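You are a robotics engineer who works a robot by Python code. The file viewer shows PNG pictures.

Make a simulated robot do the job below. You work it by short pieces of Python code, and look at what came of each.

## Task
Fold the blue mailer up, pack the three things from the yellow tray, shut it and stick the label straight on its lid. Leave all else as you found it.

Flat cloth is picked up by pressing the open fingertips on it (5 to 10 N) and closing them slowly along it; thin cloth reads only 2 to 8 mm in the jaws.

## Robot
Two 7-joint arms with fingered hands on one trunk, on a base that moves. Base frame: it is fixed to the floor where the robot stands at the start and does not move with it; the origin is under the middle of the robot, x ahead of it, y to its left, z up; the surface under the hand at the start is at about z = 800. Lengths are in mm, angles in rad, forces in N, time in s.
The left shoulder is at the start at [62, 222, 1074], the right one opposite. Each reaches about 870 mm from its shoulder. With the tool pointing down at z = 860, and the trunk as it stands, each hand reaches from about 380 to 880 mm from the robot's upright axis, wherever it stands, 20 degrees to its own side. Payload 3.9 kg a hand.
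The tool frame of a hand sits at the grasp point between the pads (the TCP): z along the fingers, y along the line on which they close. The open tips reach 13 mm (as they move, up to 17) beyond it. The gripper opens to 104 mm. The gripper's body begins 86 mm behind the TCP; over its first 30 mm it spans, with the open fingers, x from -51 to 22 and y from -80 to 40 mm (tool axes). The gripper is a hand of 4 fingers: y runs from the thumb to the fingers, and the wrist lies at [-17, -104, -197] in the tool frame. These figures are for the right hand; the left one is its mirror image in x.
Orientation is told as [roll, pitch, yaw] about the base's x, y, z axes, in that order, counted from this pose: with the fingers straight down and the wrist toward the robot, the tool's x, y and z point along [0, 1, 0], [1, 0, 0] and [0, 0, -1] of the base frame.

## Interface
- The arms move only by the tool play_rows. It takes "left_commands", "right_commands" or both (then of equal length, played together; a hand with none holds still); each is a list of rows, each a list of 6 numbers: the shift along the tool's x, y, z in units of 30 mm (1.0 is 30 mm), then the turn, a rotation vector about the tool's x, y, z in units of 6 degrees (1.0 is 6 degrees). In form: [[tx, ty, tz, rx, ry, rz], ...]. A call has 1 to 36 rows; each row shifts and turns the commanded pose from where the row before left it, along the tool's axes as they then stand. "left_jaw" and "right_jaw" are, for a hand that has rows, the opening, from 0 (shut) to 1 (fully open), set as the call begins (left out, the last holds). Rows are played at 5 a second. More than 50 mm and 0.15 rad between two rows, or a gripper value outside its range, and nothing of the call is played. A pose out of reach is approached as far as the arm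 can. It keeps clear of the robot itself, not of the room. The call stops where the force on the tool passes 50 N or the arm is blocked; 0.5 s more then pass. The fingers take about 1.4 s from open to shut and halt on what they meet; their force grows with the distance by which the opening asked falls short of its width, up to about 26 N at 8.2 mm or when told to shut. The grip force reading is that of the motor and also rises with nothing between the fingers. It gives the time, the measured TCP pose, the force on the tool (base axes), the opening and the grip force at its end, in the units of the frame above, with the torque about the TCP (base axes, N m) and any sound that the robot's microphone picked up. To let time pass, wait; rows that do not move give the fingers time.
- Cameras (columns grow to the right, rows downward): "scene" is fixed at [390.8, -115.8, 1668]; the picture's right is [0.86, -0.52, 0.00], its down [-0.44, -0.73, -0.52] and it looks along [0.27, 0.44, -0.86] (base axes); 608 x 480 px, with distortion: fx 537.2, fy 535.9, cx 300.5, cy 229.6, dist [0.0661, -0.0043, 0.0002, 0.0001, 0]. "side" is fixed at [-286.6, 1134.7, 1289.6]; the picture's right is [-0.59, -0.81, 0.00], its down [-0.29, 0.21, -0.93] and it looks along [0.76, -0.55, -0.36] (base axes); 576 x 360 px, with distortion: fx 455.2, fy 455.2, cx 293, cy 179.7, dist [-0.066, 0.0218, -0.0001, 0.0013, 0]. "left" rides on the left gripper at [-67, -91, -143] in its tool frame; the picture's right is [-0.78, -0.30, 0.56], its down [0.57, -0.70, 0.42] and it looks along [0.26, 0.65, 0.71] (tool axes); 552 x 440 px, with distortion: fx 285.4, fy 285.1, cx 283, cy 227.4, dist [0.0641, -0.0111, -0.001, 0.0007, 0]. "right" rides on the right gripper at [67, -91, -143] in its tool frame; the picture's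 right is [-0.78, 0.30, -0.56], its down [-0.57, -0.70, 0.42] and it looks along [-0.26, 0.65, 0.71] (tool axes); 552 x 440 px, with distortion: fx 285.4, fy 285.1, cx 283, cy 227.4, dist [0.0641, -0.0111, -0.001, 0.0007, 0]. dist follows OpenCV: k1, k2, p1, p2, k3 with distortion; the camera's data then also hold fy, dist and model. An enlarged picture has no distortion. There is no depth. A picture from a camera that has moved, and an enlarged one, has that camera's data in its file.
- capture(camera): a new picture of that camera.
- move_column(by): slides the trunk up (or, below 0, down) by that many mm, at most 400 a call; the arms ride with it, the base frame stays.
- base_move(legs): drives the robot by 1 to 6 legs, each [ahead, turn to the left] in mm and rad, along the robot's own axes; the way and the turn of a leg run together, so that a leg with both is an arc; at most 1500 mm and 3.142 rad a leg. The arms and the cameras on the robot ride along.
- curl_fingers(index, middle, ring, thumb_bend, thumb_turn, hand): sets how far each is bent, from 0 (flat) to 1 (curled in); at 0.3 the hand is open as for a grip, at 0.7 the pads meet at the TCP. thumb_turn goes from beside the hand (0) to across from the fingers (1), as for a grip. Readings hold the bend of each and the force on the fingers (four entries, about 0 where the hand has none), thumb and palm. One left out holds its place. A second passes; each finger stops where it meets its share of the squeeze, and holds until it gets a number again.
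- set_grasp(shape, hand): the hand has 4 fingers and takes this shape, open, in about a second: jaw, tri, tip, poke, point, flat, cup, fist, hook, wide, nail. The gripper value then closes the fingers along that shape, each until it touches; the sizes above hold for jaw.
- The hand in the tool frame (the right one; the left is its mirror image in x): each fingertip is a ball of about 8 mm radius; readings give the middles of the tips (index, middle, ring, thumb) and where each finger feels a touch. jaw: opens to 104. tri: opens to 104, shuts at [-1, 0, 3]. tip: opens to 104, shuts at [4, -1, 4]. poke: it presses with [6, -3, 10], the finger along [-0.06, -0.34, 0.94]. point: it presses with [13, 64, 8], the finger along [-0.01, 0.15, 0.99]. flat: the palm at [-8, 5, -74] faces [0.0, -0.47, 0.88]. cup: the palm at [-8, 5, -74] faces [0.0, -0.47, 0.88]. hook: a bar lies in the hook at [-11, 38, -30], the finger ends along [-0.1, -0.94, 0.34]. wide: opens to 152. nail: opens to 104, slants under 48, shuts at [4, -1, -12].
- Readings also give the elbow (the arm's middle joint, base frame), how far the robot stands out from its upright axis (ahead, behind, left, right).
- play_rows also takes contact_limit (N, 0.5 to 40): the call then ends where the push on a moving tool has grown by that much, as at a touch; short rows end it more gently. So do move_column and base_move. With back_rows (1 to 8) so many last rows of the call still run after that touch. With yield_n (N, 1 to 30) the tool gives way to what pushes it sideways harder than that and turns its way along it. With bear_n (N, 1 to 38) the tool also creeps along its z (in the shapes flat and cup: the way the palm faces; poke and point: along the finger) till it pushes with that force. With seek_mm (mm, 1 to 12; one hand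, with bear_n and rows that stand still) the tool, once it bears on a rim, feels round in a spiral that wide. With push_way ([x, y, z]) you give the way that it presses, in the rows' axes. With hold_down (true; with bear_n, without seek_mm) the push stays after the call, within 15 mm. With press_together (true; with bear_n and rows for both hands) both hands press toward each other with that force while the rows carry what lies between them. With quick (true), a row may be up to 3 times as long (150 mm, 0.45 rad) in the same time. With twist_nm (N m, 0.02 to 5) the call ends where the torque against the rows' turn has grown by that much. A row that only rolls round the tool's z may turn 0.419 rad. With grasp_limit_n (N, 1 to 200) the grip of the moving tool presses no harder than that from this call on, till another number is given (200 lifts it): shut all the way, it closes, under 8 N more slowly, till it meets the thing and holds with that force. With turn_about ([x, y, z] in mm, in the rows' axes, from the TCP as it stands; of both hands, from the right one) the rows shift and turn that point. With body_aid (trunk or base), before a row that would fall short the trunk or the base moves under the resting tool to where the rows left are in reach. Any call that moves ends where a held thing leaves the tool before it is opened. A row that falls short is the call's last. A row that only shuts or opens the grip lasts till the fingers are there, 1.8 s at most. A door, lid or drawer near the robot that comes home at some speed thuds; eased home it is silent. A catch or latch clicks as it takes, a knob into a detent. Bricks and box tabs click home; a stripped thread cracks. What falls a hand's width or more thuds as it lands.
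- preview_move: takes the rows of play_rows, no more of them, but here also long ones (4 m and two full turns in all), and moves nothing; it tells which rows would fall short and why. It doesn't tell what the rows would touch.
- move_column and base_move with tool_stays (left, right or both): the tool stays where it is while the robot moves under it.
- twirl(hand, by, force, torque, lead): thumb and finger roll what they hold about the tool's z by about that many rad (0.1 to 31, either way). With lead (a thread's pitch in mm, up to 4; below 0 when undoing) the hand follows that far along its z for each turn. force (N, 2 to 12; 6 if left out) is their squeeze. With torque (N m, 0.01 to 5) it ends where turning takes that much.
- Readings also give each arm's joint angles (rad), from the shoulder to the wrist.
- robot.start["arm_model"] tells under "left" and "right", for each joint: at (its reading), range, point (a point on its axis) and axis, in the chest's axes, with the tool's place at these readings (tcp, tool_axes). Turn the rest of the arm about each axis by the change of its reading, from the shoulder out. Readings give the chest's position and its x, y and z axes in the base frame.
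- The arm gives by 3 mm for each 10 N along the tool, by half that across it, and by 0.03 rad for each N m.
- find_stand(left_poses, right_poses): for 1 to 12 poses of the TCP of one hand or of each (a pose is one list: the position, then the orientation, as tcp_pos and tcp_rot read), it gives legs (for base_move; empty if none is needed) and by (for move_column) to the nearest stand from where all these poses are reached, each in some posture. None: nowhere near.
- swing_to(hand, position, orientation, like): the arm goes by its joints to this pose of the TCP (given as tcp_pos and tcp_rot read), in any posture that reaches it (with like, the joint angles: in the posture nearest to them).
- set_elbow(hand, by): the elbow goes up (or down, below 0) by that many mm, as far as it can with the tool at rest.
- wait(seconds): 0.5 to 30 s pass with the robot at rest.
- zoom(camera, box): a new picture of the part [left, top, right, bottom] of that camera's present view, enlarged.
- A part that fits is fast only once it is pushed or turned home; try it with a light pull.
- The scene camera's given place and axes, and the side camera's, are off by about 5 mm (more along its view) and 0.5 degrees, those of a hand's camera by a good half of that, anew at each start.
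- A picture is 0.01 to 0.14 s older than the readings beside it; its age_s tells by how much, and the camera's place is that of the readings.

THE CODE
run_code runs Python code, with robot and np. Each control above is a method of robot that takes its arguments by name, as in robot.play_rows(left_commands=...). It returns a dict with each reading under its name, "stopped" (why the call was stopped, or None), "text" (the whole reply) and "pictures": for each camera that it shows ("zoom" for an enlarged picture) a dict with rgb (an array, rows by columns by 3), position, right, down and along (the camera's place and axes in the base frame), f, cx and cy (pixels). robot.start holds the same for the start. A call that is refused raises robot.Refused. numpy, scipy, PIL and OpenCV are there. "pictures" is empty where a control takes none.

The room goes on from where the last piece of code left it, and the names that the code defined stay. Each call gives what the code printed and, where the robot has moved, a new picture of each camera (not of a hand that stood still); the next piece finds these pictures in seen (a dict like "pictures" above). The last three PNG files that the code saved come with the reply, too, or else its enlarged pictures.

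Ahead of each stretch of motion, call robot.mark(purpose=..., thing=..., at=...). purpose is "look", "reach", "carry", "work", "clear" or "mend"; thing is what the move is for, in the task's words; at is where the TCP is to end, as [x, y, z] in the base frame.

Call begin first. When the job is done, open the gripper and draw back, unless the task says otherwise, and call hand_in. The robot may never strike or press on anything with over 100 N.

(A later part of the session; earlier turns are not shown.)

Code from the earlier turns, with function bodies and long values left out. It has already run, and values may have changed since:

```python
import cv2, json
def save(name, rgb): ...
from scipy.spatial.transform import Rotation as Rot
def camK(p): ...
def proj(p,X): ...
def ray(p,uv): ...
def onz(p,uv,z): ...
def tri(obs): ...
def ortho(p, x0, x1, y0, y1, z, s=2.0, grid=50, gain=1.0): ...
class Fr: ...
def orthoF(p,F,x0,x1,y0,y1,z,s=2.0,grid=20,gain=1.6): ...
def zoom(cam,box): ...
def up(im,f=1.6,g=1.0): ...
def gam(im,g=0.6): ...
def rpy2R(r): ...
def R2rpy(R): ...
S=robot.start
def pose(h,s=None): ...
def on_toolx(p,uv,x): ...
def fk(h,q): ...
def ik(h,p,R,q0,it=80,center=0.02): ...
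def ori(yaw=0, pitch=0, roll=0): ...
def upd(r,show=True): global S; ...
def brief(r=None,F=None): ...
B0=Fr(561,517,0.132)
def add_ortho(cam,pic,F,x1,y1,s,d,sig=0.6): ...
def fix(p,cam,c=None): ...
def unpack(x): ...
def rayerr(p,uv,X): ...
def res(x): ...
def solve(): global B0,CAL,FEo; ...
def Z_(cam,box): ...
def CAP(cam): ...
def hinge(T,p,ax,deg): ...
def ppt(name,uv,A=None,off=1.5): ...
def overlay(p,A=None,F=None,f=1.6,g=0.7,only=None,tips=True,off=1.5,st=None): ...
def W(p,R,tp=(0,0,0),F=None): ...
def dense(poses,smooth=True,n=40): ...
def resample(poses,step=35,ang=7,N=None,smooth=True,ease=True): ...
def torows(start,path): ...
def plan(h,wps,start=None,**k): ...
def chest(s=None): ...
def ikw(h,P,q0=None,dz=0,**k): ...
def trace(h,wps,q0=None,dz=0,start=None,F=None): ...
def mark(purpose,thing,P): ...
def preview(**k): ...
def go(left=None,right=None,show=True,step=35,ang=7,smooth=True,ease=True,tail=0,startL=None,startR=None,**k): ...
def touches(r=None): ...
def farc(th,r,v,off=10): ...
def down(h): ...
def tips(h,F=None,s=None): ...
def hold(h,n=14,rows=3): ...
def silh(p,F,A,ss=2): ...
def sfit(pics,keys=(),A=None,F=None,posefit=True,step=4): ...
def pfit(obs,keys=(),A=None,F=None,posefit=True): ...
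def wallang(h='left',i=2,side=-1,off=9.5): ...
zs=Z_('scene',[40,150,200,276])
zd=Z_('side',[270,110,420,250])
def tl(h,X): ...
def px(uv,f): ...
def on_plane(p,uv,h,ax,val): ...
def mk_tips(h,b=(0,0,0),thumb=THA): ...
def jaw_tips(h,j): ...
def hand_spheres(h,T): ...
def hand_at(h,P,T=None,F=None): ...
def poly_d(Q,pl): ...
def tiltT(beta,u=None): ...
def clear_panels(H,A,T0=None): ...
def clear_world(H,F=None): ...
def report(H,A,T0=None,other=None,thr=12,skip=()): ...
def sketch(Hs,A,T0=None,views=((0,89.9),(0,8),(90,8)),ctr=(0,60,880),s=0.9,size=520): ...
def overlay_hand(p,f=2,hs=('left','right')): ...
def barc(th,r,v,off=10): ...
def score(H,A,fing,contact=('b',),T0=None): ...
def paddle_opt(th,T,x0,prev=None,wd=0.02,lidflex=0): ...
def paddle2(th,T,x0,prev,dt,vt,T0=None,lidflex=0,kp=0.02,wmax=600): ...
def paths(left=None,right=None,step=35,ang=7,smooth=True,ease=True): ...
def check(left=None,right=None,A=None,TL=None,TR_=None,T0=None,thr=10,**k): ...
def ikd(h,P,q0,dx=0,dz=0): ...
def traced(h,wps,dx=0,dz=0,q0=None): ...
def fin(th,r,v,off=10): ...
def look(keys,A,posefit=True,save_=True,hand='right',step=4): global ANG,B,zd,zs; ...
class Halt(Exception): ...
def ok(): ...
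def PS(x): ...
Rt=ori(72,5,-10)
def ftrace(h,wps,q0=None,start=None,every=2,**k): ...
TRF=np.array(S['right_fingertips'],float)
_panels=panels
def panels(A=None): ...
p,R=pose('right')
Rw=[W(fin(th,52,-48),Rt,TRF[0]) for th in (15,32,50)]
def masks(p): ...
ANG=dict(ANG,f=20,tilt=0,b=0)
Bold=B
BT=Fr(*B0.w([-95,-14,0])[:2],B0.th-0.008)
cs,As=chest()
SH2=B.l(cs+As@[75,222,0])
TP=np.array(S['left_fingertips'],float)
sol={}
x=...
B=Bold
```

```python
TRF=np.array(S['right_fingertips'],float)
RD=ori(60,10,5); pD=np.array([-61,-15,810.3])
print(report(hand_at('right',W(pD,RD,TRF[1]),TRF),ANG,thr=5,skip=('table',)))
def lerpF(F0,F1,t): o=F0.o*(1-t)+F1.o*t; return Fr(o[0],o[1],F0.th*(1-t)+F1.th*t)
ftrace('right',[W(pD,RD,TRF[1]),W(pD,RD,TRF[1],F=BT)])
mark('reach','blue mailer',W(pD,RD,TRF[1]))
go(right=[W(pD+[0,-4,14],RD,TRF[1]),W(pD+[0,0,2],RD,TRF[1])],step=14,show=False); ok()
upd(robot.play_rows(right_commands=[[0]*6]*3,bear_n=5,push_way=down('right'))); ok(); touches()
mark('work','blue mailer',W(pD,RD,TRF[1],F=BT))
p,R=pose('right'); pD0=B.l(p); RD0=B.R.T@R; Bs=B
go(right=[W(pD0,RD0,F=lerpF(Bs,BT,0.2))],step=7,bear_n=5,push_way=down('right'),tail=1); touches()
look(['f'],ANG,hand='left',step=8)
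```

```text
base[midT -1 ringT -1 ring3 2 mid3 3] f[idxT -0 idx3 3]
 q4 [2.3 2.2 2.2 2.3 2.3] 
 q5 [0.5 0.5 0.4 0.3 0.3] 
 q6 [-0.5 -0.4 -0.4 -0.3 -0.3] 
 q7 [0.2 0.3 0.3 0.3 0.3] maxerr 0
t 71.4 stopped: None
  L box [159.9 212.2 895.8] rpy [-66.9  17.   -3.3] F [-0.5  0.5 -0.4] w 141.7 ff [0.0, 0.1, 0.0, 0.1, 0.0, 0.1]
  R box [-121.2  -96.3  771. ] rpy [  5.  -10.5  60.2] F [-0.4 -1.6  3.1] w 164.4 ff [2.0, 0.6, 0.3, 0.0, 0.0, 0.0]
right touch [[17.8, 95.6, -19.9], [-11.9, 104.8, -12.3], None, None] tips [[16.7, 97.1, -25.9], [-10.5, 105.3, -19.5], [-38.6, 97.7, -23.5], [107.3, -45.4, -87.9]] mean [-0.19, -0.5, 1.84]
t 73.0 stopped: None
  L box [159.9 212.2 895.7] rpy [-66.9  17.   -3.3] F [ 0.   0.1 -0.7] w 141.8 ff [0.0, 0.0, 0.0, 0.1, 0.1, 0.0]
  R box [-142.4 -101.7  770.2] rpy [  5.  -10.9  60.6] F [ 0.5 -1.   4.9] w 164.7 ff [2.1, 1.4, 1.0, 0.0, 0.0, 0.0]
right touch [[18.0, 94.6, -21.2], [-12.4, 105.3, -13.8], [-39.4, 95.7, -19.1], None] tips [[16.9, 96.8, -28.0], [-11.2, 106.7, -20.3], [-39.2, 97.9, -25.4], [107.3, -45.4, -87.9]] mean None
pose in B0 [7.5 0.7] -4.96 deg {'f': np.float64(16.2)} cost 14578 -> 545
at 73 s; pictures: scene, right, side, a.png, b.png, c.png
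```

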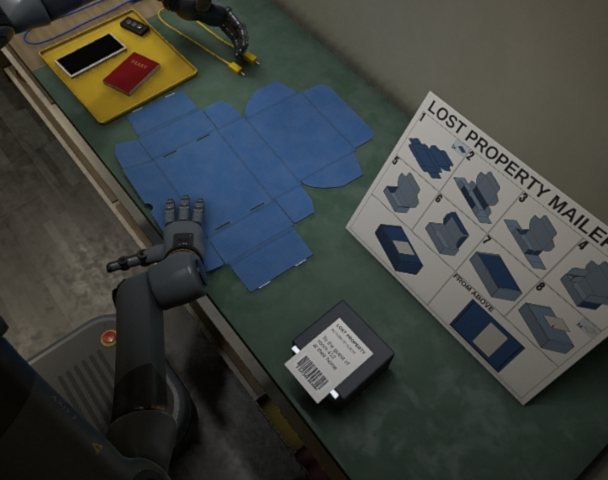

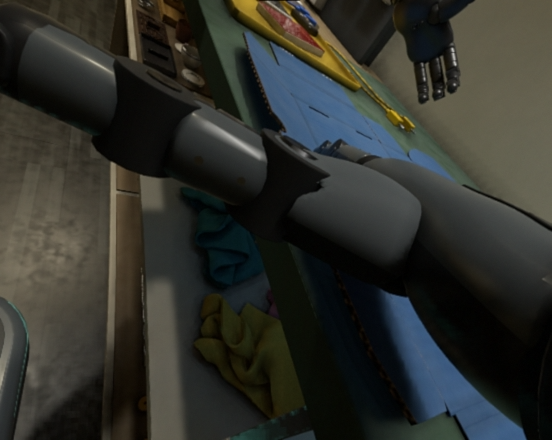

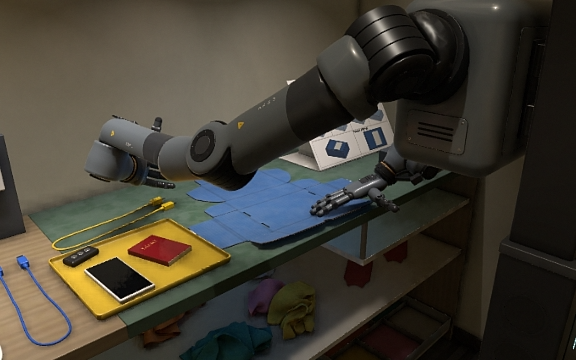

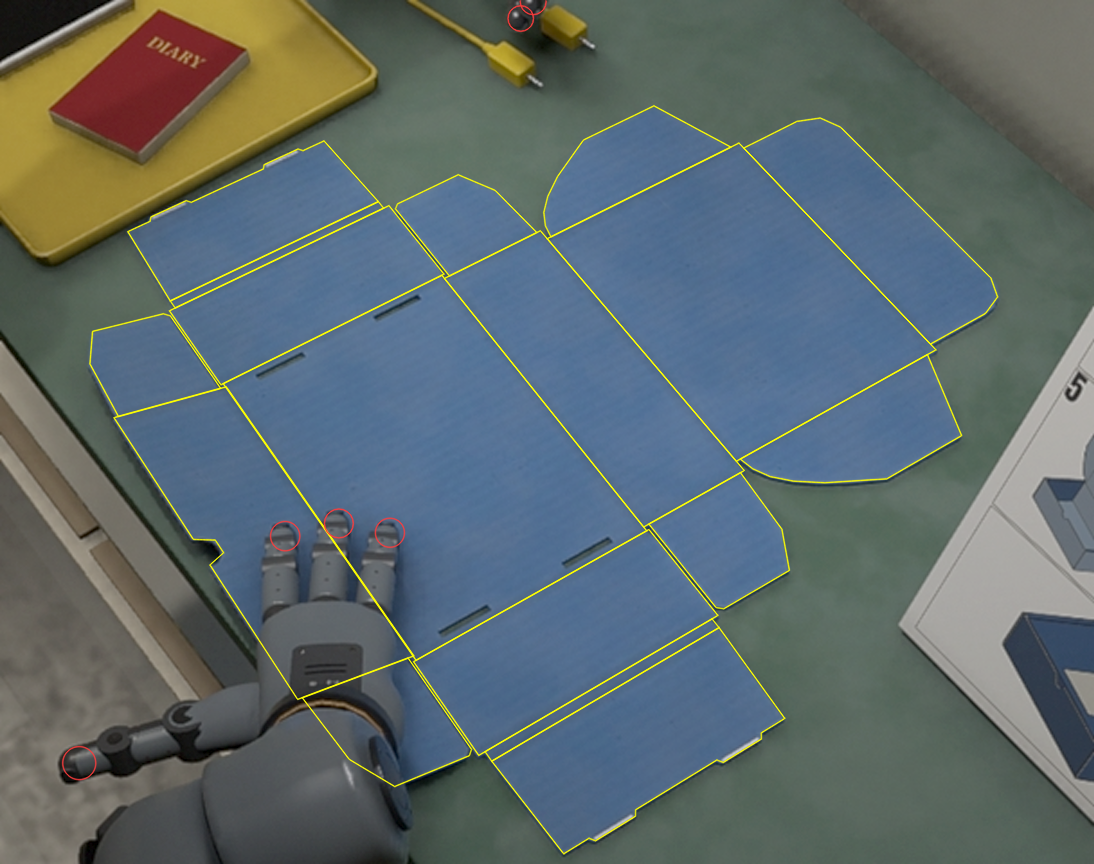

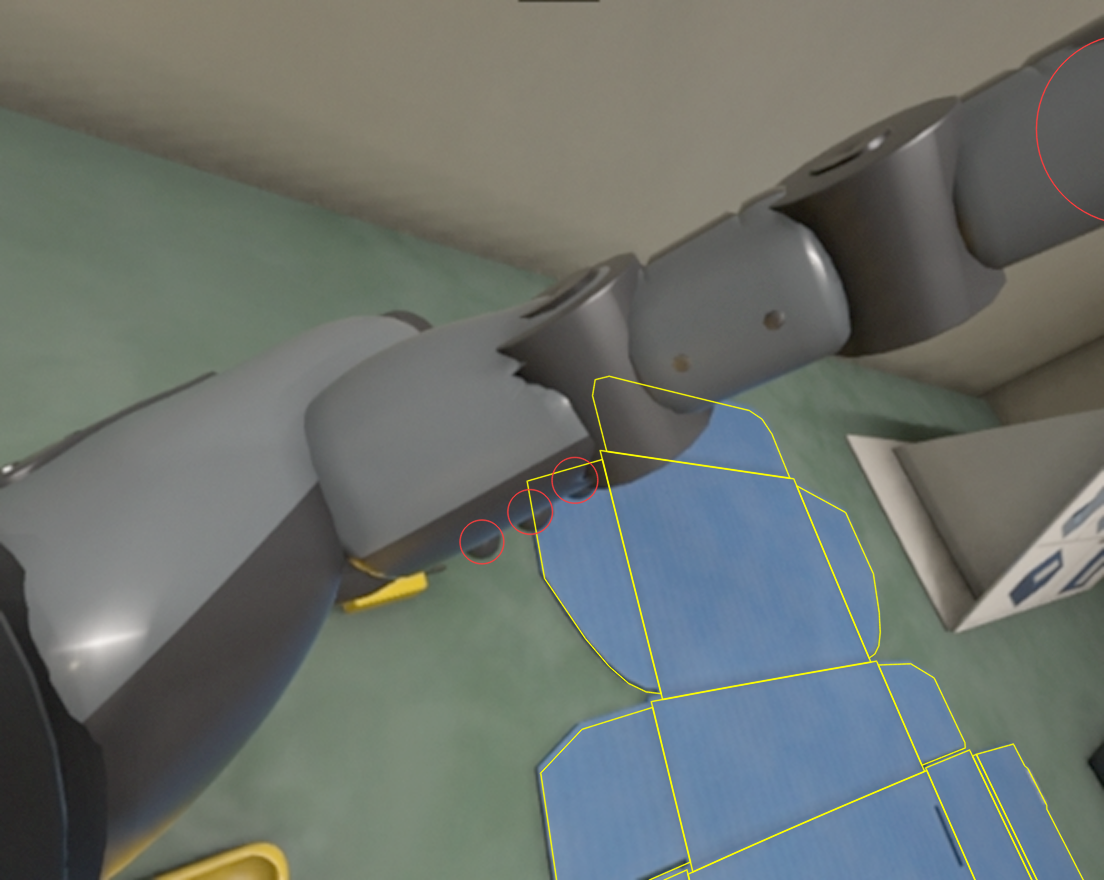

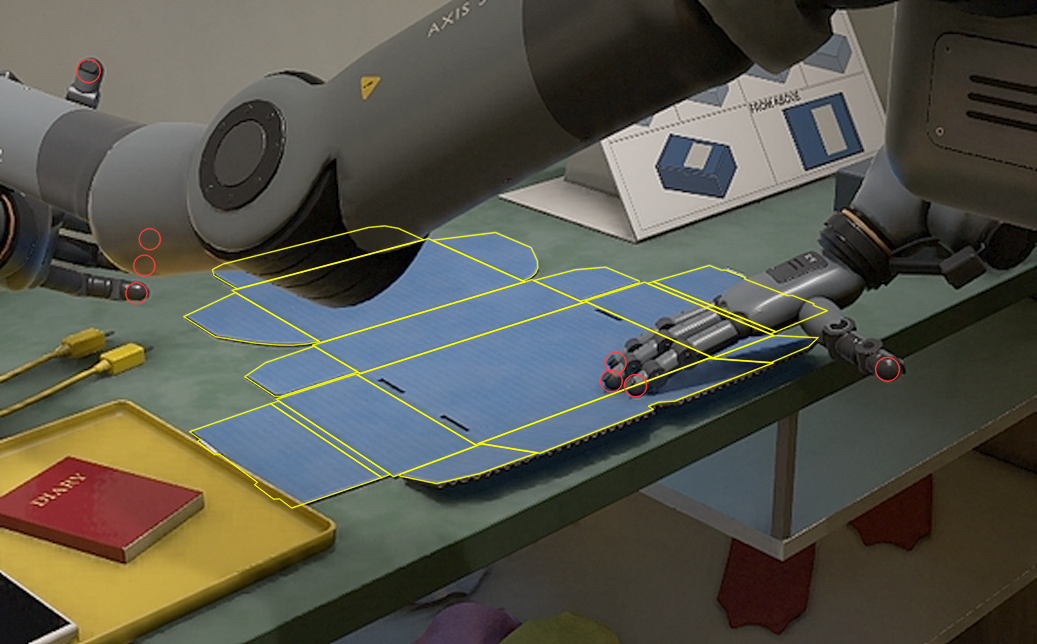

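```python
p,R=pose('right'); pD0=B.l(p); RD0=B.R.T@R; Bs=B
Rw=[W(pD0,RD0,F=lerpF(Bs,BT,t)) for t in (0.5,1.0)]
xw=sol[32].copy(); xw[1]+=58
Lw=[W(xw[:3],ori(*xw[3:]),TP[1],F=BT)]
B=BT; print(report(hand_at('left',Lw[0]),ANG,thr=20)); B=Bs
mark('work','blue mailer',Rw[-1])
go(Lw,Rw,step=9,ang=3,tail=1); touches()
B=BT; look(['f'],ANG,hand='left',step=6); print(tips('right'),tips('left'))
```

```text
t 76.1 stopped: None
  L box [ 66.  198.7 877.8] rpy [-64.6  15.2 -25.4] F [-0.2 -0.8  0.7] w 141.8 ff [0.1, 0.1, 0.0, 0.0, 0.1, 0.0]
  R box [-219.7 -132.2  769.9] rpy [  5.2 -10.7  64.8] F [1.8 0.4 4. ] w 164.6 ff [0.8, 2.1, 1.1, 0.0, 0.1, 0.0]
right touch [[17.2, 94.7, -18.7], [-11.5, 106.0, -15.5], [-38.8, 96.2, -17.9], None] tips [[16.4, 96.6, -26.5], [-11.0, 108.2, -21.9], [-39.2, 97.9, -25.4], [107.3, -45.4, -87.9]] mean None
pose in B0 [-71.1 -10.1] -1.70 deg {'f': np.float64(8.2)} cost 12946 -> 486
[[-118.1  -20.9  815.2]
 [ -88.4  -22.5  810.5]
 [ -68.3  -45.1  809.5]
 [-265.4 -114.4  857. ]] [[ 182.4  184.4  875.9]
 [ 182.5  194.5  858.2]
 [ 183.7  206.4  840.1]
 [ 162.6  242.9 1020.3]]
at 76 s; pictures: scene, right, left, side, a.png, b.png, c.png
```

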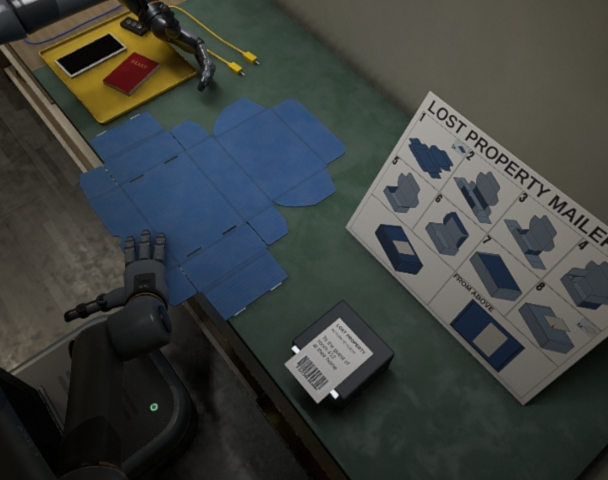

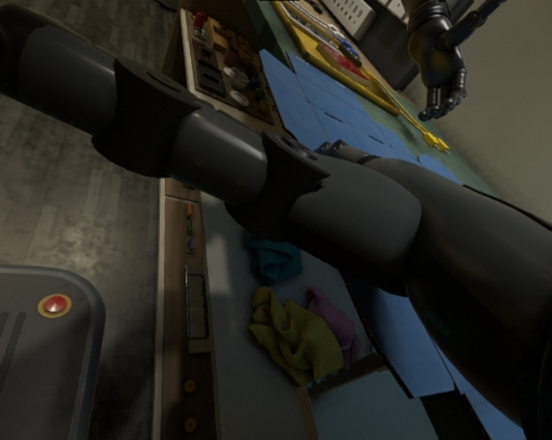

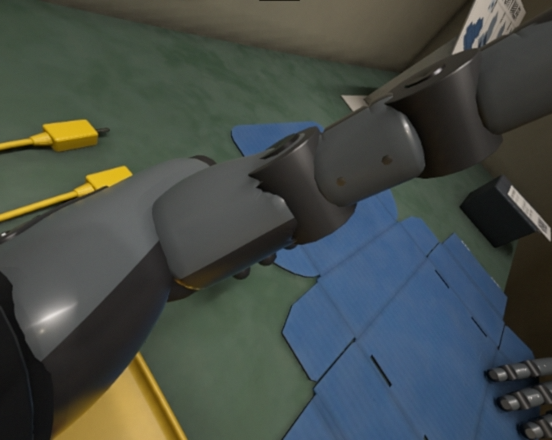

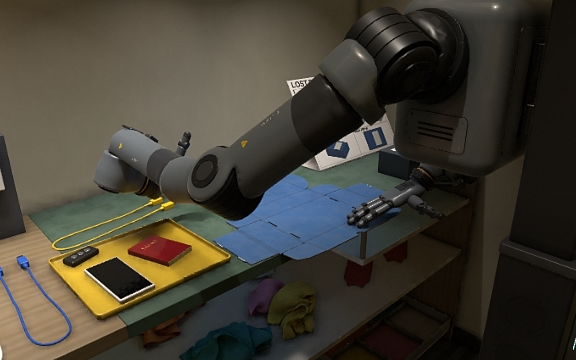

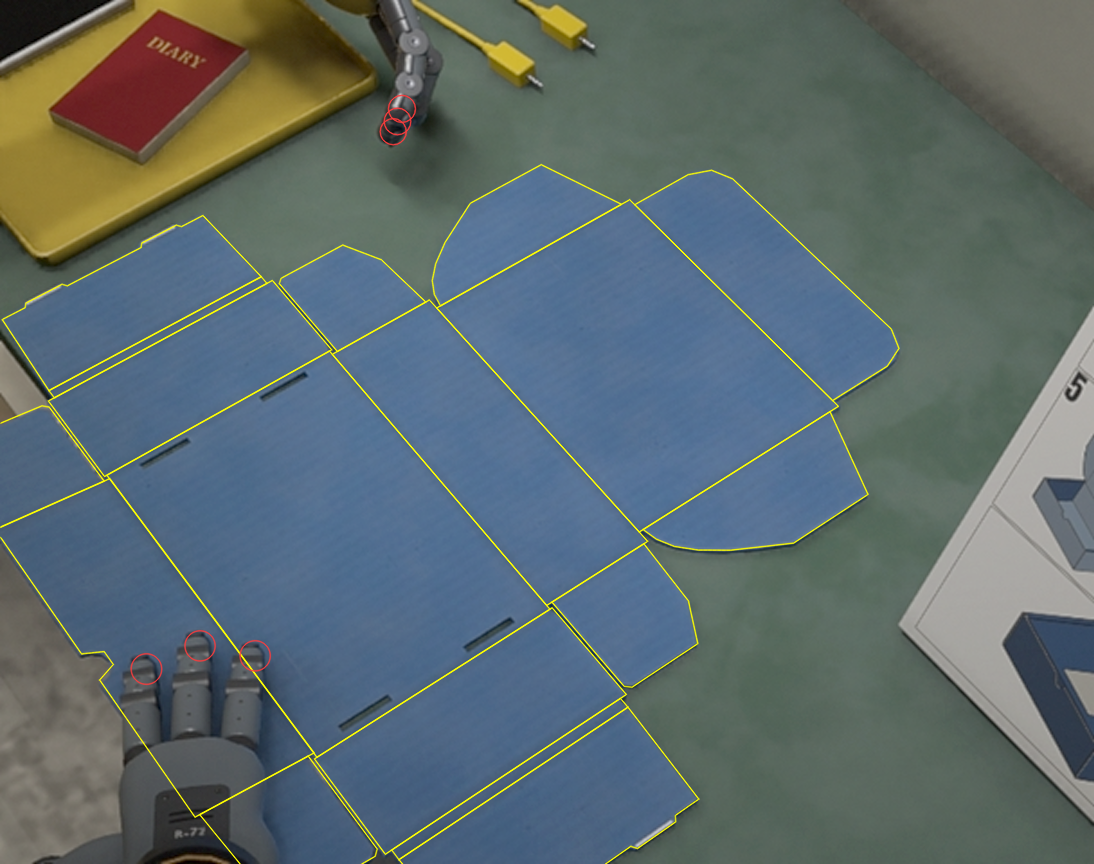

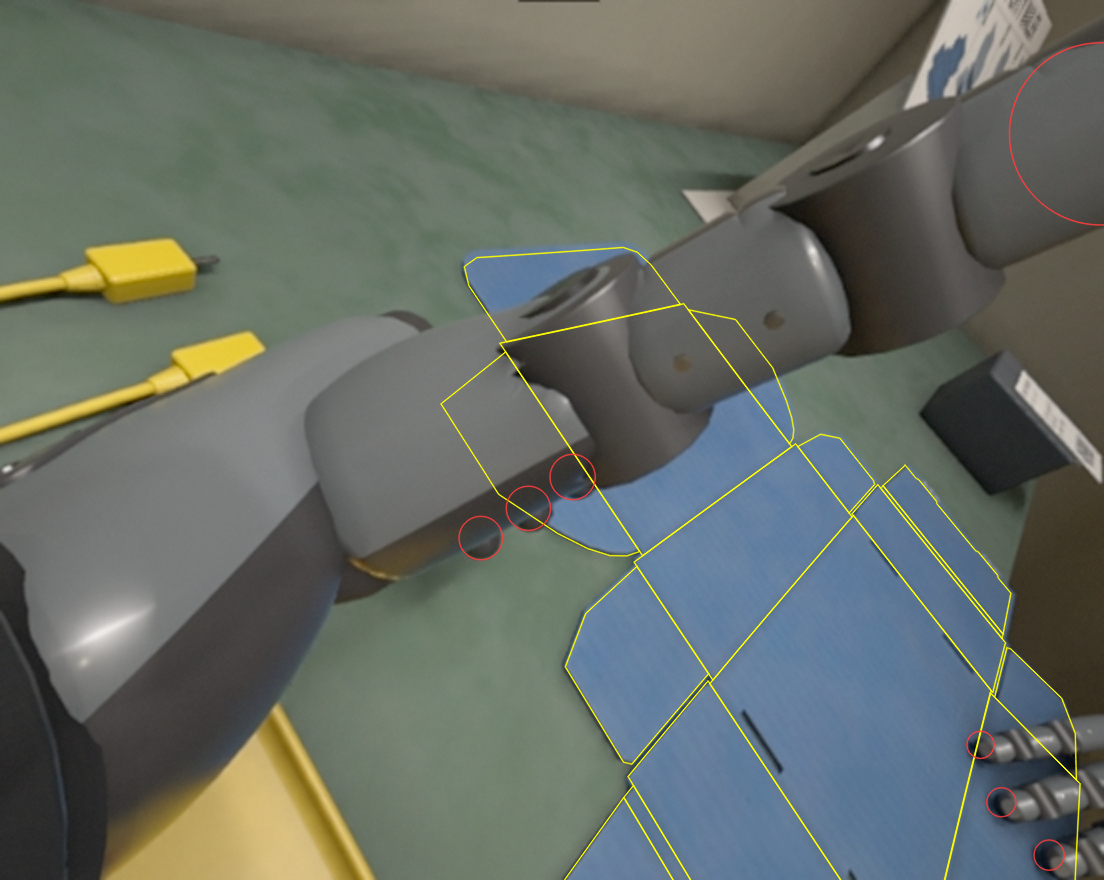

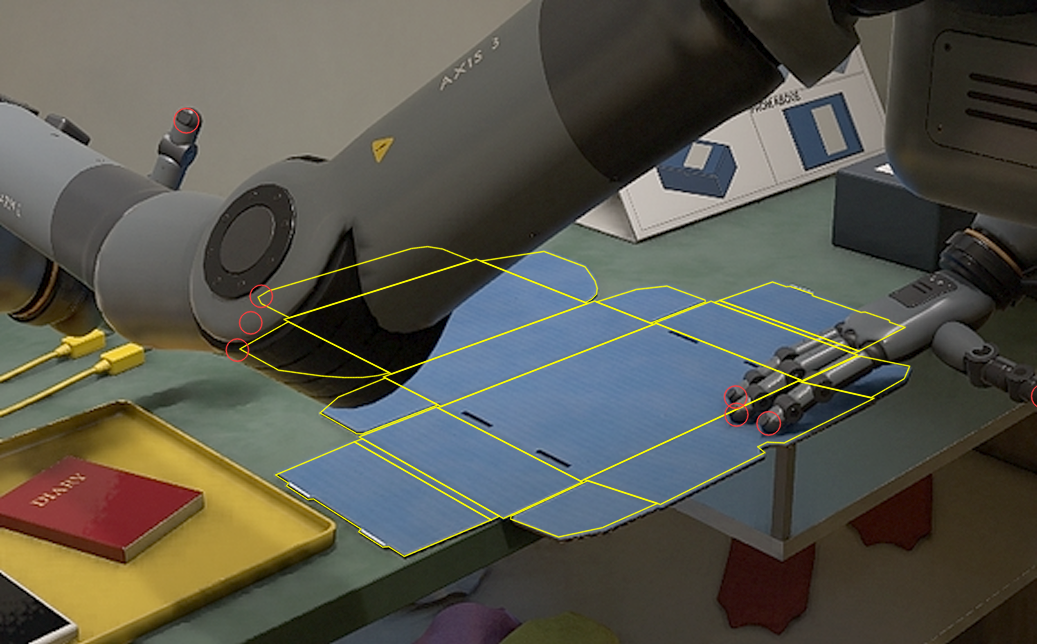

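```python
BE=Fr(*B0.w([-140,0,0])[:2],B0.th-0.008)
def rock(P,beta,du=0,dz=0):
    p,R=P; Q=Rot.from_rotvec(BE.v([0,-np.radians(beta),0])).as_matrix(); c=BE.w([0,0,800])
    return c+Q@(p+BE.v([du,0,dz])-c),Q@R
def rot_about(P,tp,axis,deg):
    p,R=P; c=p+R@np.array(tp,float); Q=Rot.from_rotvec(np.array(axis,float)*np.radians(deg)).as_matrix(); return c+Q@(p-c),Q@R
def panels(A=None):
    P=_panels(A); be=(A or {}).get('tilt',0)
    if be: T0=tiltT(be,B.l(BE.o)[0]); P={n:(T0@T,pl) for n,(T,pl) in P.items()}
    return P
def look(keys,A,posefit=True,save_=True,hand='right',step=4):
    global B,ANG,zs,zd
    zs=Z_('scene',[60,45,380,330]); zd=Z_('side',[170,90,450,300])
    B,ANG=sfit([zs,zd],keys,A,posefit=posefit,step=step)
    if save_: save('a.png',overlay(zs,f=2)); save('b.png',overlay(CAP(hand),f=2)); save('c.png',overlay(zd,f=2))
PK=pose('right'); tm=S['right_fingertips'][1]
Rw=[rock(PK,0,-12,-0.5),rock(PK,3,-21,-1),rock(rot_about(PK,tm,BE.v([0,1,0]),2),9,-28,-1.5)]
ftrace('right',Rw+[rock(PK,22,-28)])
mark('work','blue mailer',rock(PK,22,-28))
go(right=Rw,step=7,ang=2.5,tail=2); touches()
B=Fr(*B.w([-22,0,0])[:2],B.th); look(['tilt','b','f'],dict(ANG,tilt=7,b=-1,f=8),hand='left',step=3); print(tips('right'),B.l(BE.o))
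```

```text
q4 [2.3 2.2 2.1] 
 q5 [ 0.2 -0.1 -0.2] 
 q6 [-0.2 -0.1  0. ] 
 q7 [0.3 0.2 0.1] maxerr 0
t 77.8 stopped: None
  L box [155.5 207.7 877.8] rpy [-64.5  15.4 -28.6] F [ 0.2  0.3 -0.4] w 141.7 ff [0.0, 0.1, 0.0, 0.1, 0.1, 0.0]
  R box [-174.8 -107.6  754.2] rpy [ -0.9 -13.8  62.9] F [-0.4  0.1  2.2] w 164.1 ff [0.0, 1.3, 0.8, 0.0, 0.0, 0.0]
right touch [None, [-12.1, 106.3, -14.9], [-38.8, 96.5, -18.5], None] tips [[16.7, 96.4, -24.8], [-11.0, 106.7, -21.5], [-39.2, 97.9, -25.4], [107.3, -45.4, -87.9]] mean [0.12, 0.14, 2.23]
pose in B0 [-93.7 -11. ] -2.02 deg {'tilt': np.float64(14.3), 'b': np.float64(-0.9), 'f': np.float64(8.0)} cost 9022 -> 326
[[-127.3  -20.8  800.9]
 [ -97.7  -23.8  800.6]
 [ -76.9  -45.   802.7]
 [-277.8 -115.5  827.1]] [-46.629   9.344   0.   ]
at 78 s; pictures: scene, right, side, a.png, b.png, c.png
```

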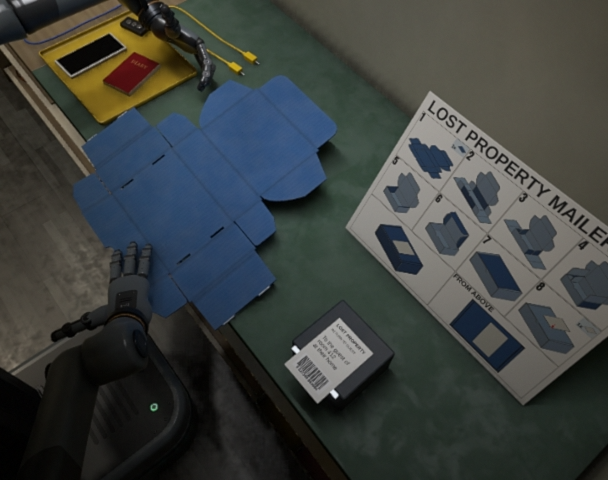

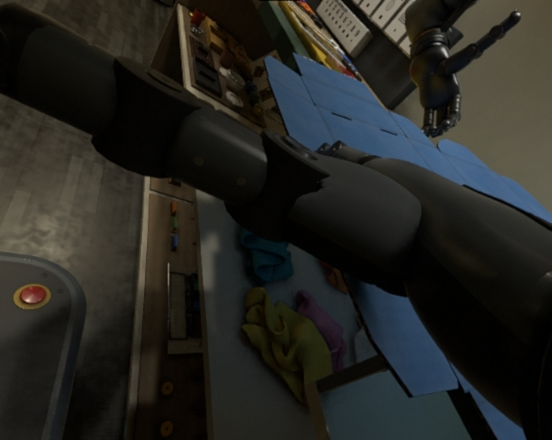

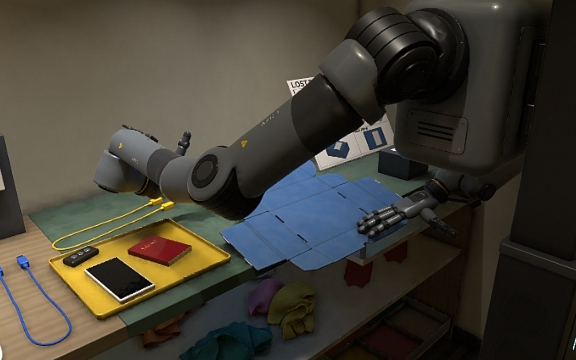

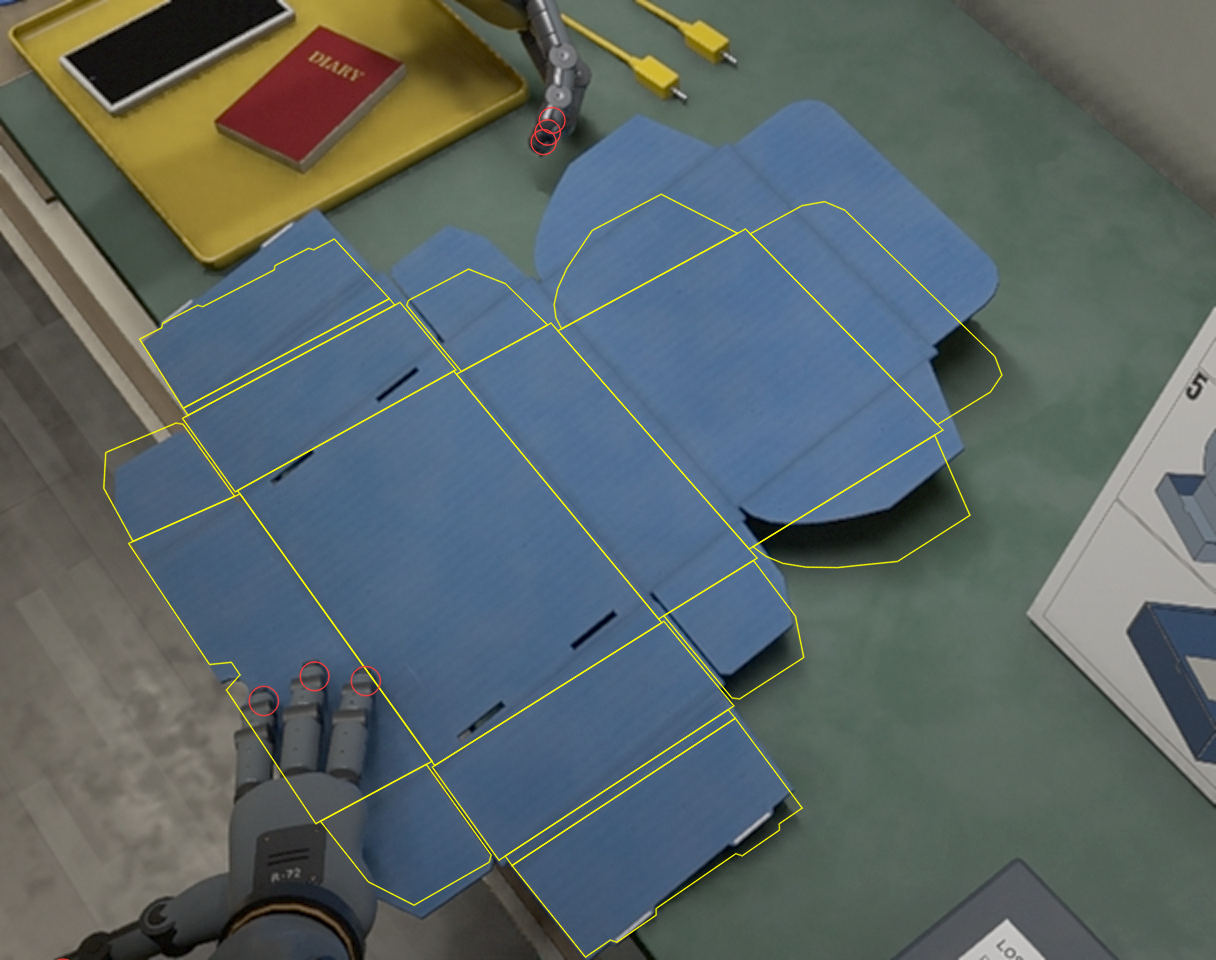

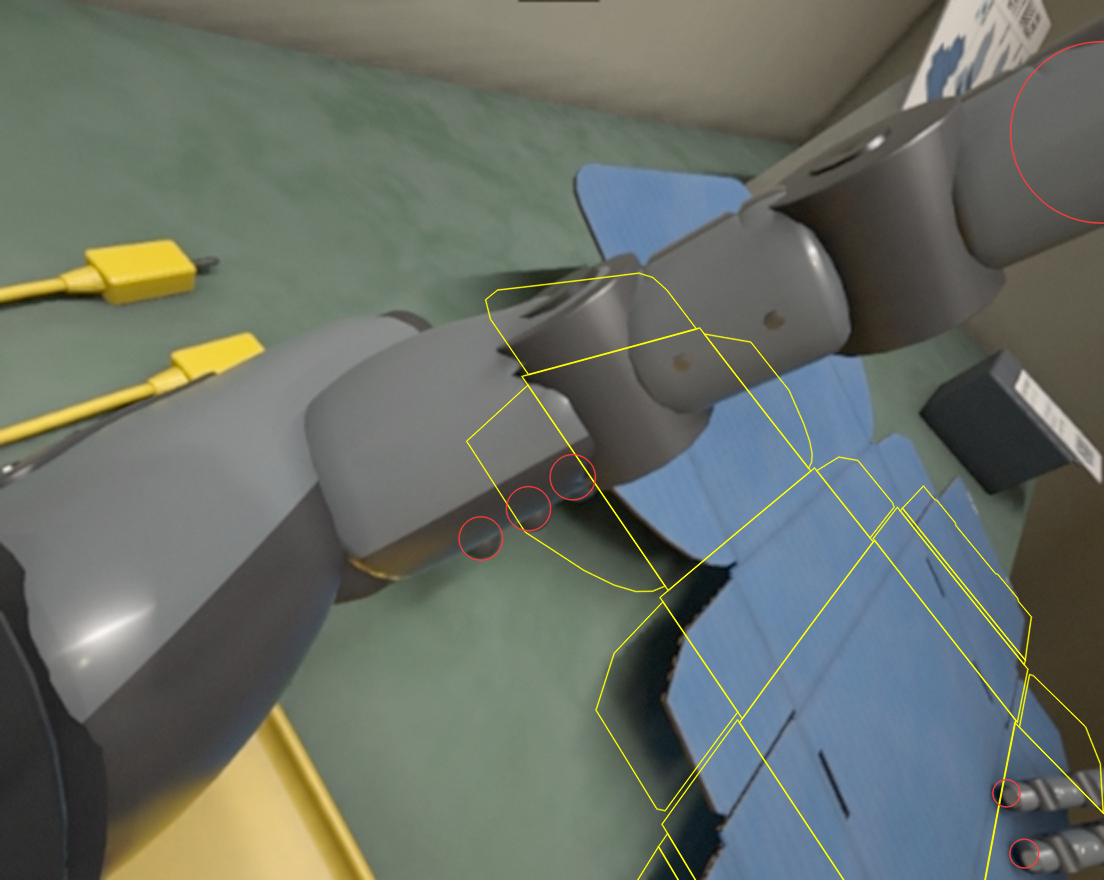

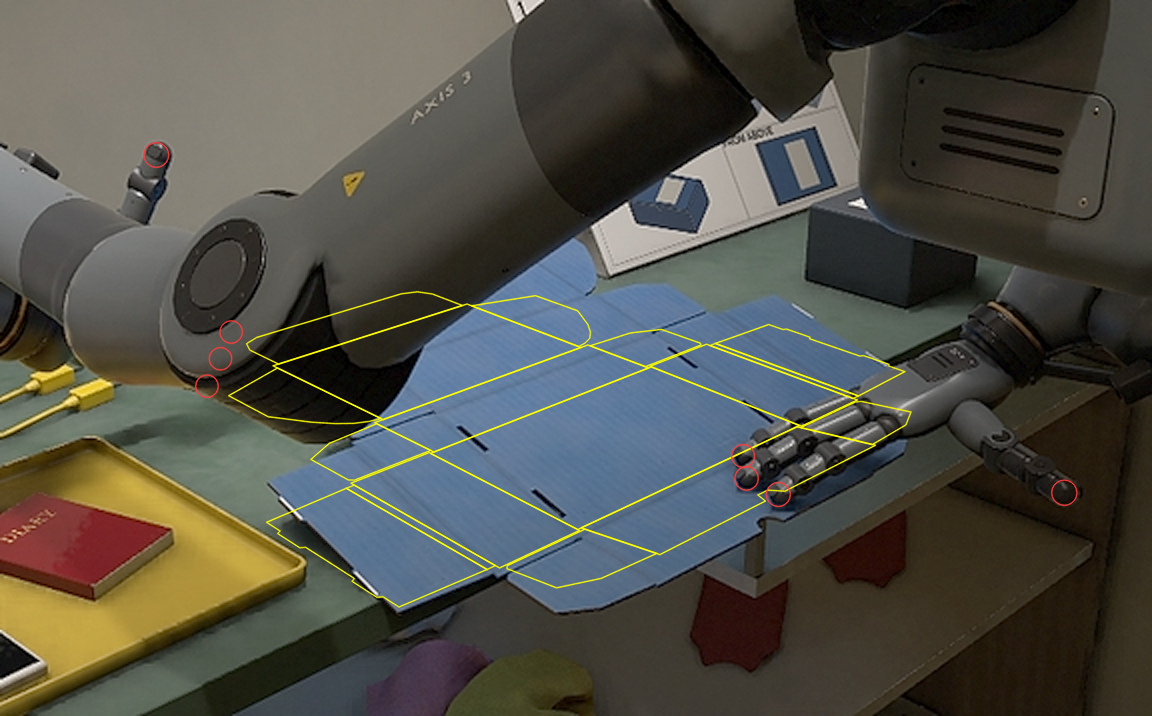

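```python
def panels(A=None):
    P=_panels(A); be=dict(ANG,**(A or {})).get('tilt',0)
    if be: T0=tiltT(be,B.l(BE.o)[0]); P={n:(T0@T,pl) for n,(T,pl) in P.items()}
    return P
go(right=[rock(pose('right'),5.5)],step=3,ang=2,ease=False,tail=2); touches(); ok()
look(['tilt','b'],dict(ANG,tilt=20),hand='left',step=2); print(S['right_joint angles'])
xi=np.array([213,136,853,-28,-17,-65.])
print(report(hand_at('left',PS(xi)),ANG,thr=25)); print(report(hand_at('left',PS(xi)),dict(ANG,tilt=0,b=30.5),thr=8)); traced('left',[PS(xi)])
```

```text
t 79.1 stopped: None
  L box [176.8 210.2 877.9] rpy [-64.5  15.4 -28.3] F [0.1 0.9 0.4] w 141.8 ff [0.1, 0.0, 0.1, 0.0, 0.0, 0.0]
  R box [-145.9 -107.1  742.7] rpy [ -6.2 -16.   64.8] F [-0.6  0.3  1.7] w 164.3 ff [0.1, 1.3, 0.7, 0.0, 0.0, 0.1]
right touch [None, [-12.5, 105.8, -15.4], [-38.5, 95.9, -18.1], None] tips [[16.7, 96.4, -24.8], [-11.0, 106.7, -21.5], [-39.2, 98.3, -24.9], [107.3, -45.4, -87.9]] mean [-0.25, 0.51, 1.7]
pose in B0 [-95.2 -11. ] -1.76 deg {'tilt': np.float64(19.9), 'b': np.float64(-0.0)} cost 949 -> 321
[-0.497, 1.093, -0.887, 2.21, -0.084, -0.113, 0.157]
l[idxT 23 idx3 25] dL[idx1 2 idx2 11 idxT 13 idx3 14]
dL[idxT 2 idx3 3 idx1 4 idx2 5]
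  q [ 0.55  0.57 -0.29  1.18  1.7  -1.37  0.16] err 0 0.00 elbow [-145.  356. 1030.] wrist [203. 350. 969.]
at 79 s; pictures: scene, right, side, a.png, b.png, c.png
```

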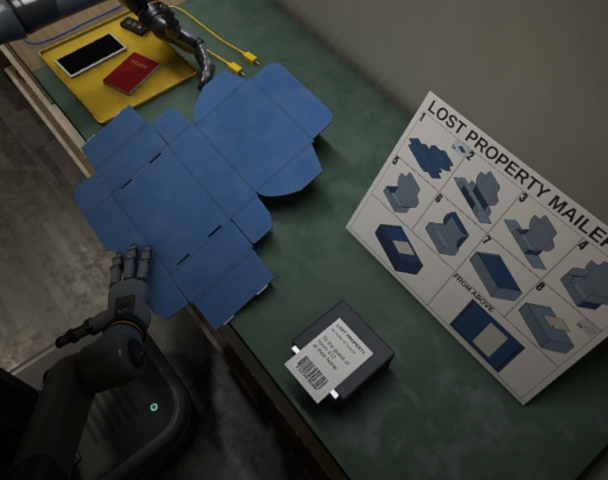

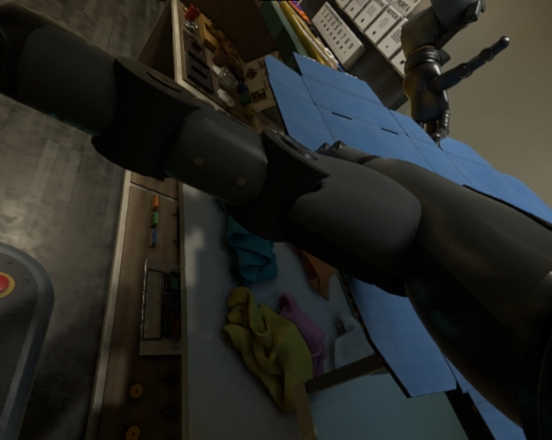

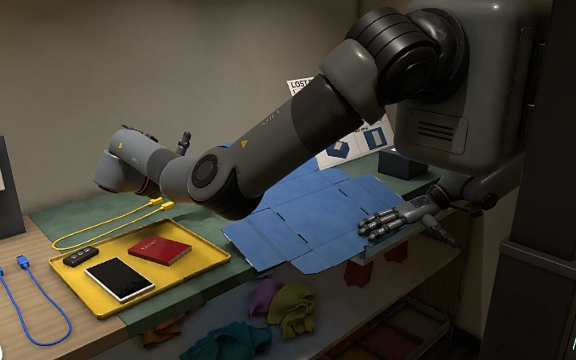

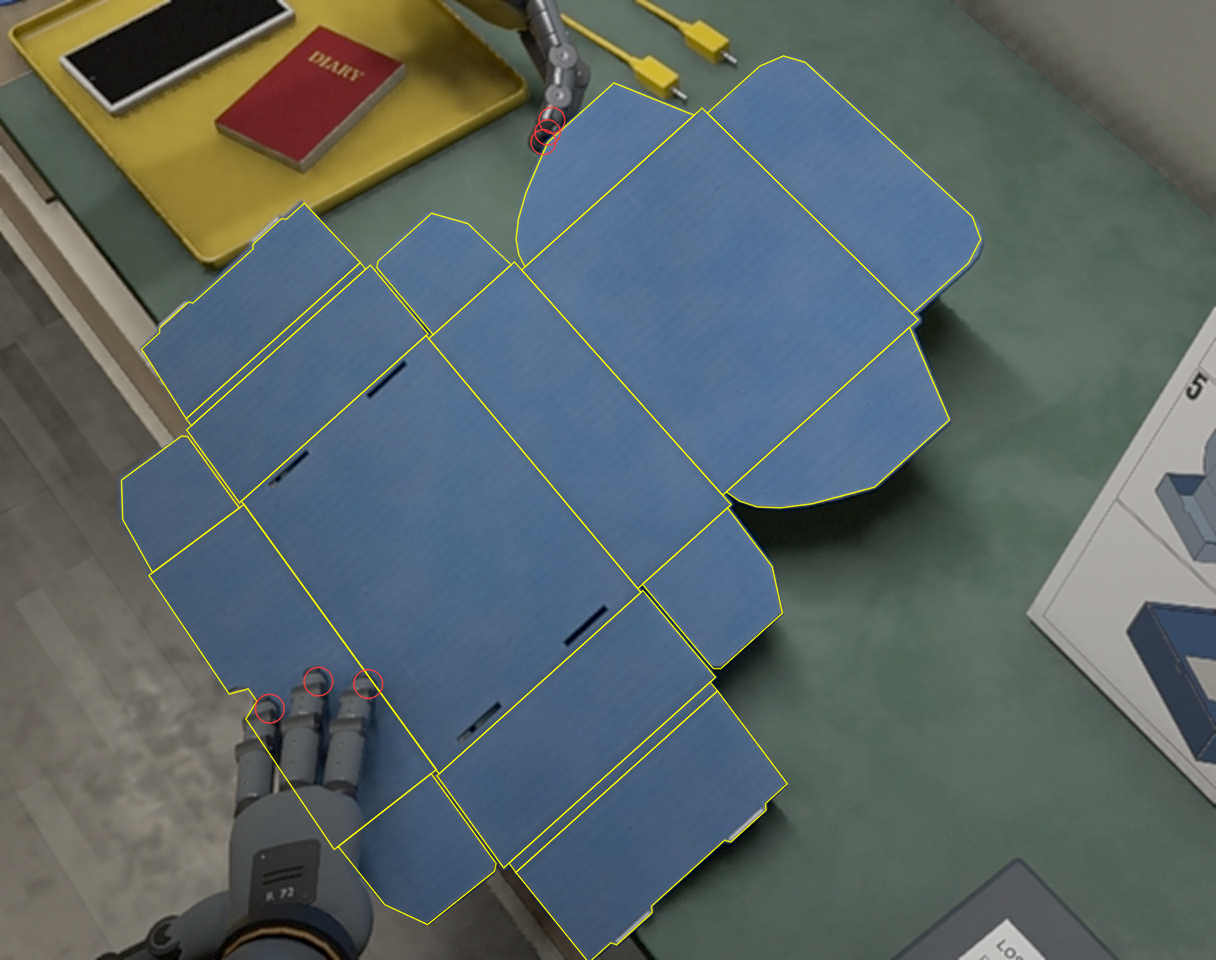

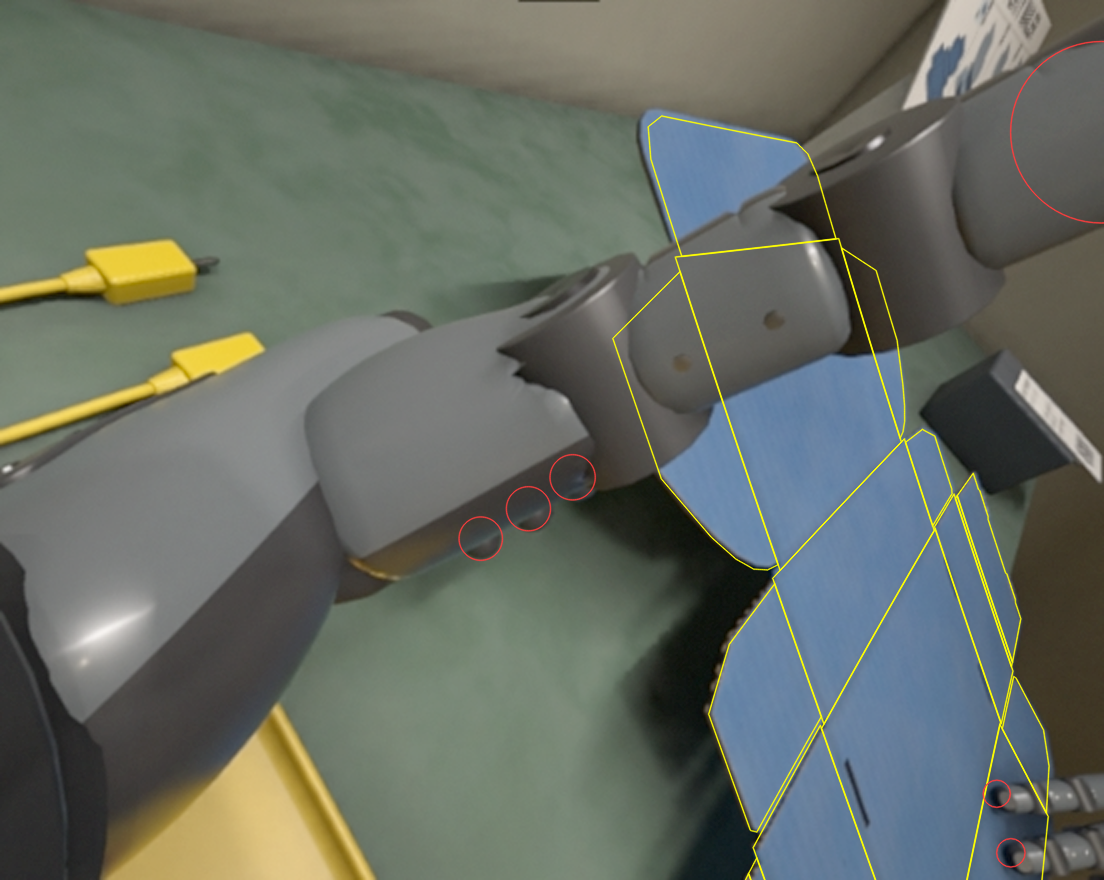

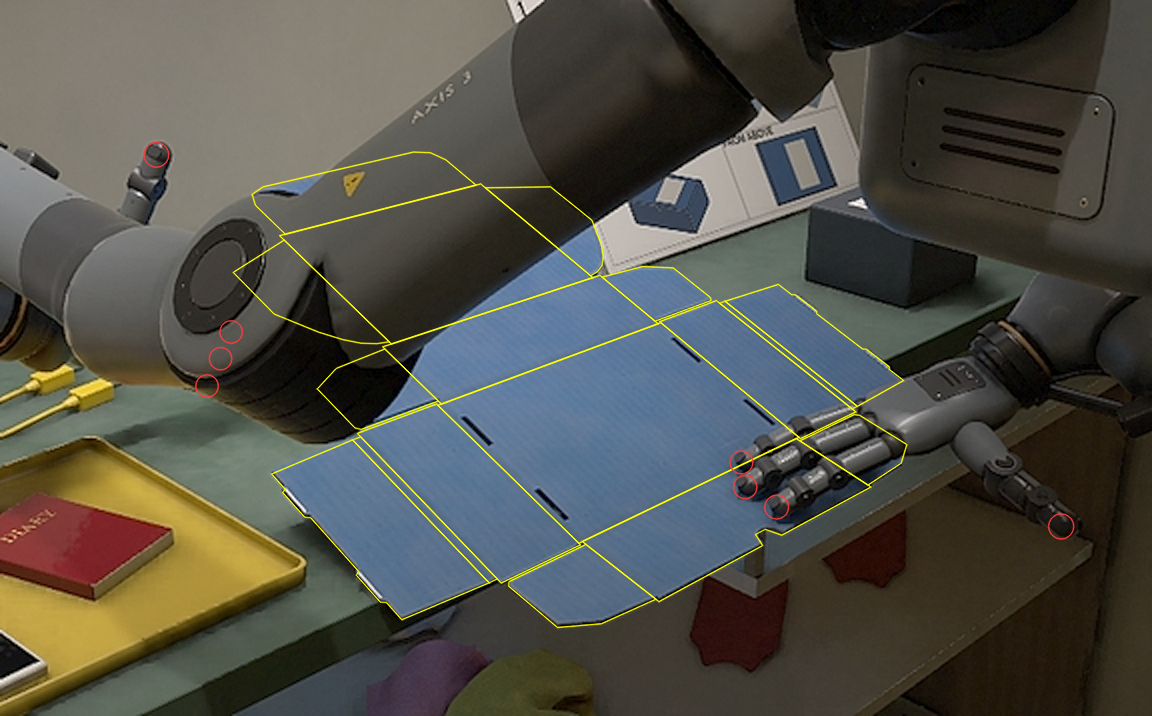

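```python
xi=np.array([213,131,845,-28,-14,-66.]); x0=xi+[0,45,2,0,0,0]
check([PS(x0),PS(xi)],thr=9,step=14); print(report(hand_at('left',PS(xi)),dict(ANG,tilt=0,b=28),thr=8))
mark('reach','blue mailer',PS(xi))
go([PS(x0),PS(xi)],step=14,tail=1); touches(); print(tips('left'))
look(['tilt'],ANG,hand='left',step=1.5)
```

```text
5 L: dL[idx1 8] | R: 
6 L: dL[idx1 6] | R: 
7 rows
dL[idx1 -2 idxT 2 idx3 3 idx2 3]
t 81.0 stopped: None
  L box [185.5 145.7 864.2] rpy [-65.9  13.8 -27.8] F [ 0.2  0.5 -0.4] w 141.8 ff [0.0, 0.0, 0.0, 0.0, 0.1, 0.1]
  R box [-145.1 -106.3  742.8] rpy [ -6.2 -16.   64.4] F [0.5 0.4 2.1] w 164.3 ff [0.0, 1.3, 0.5, 0.0, 0.0, 0.0]
right touch [None, [-11.7, 106.5, -14.9], [-38.7, 96.3, -18.0], None] tips [[16.7, 96.4, -24.8], [-11.0, 106.7, -21.5], [-39.2, 98.3, -24.9], [107.3, -45.4, -87.9]] mean None
[[ 212.8  122.9  863.3]
 [ 213.   132.5  845.3]
 [ 214.2  143.7  826.8]
 [ 190.4  185.5 1005.6]]
pose in B0 [-95.2 -11. ] -1.74 deg {'tilt': np.float64(20.1)} cost 414 -> 329
at 81 s; pictures: scene, left, side, a.png, b.png, c.png
```

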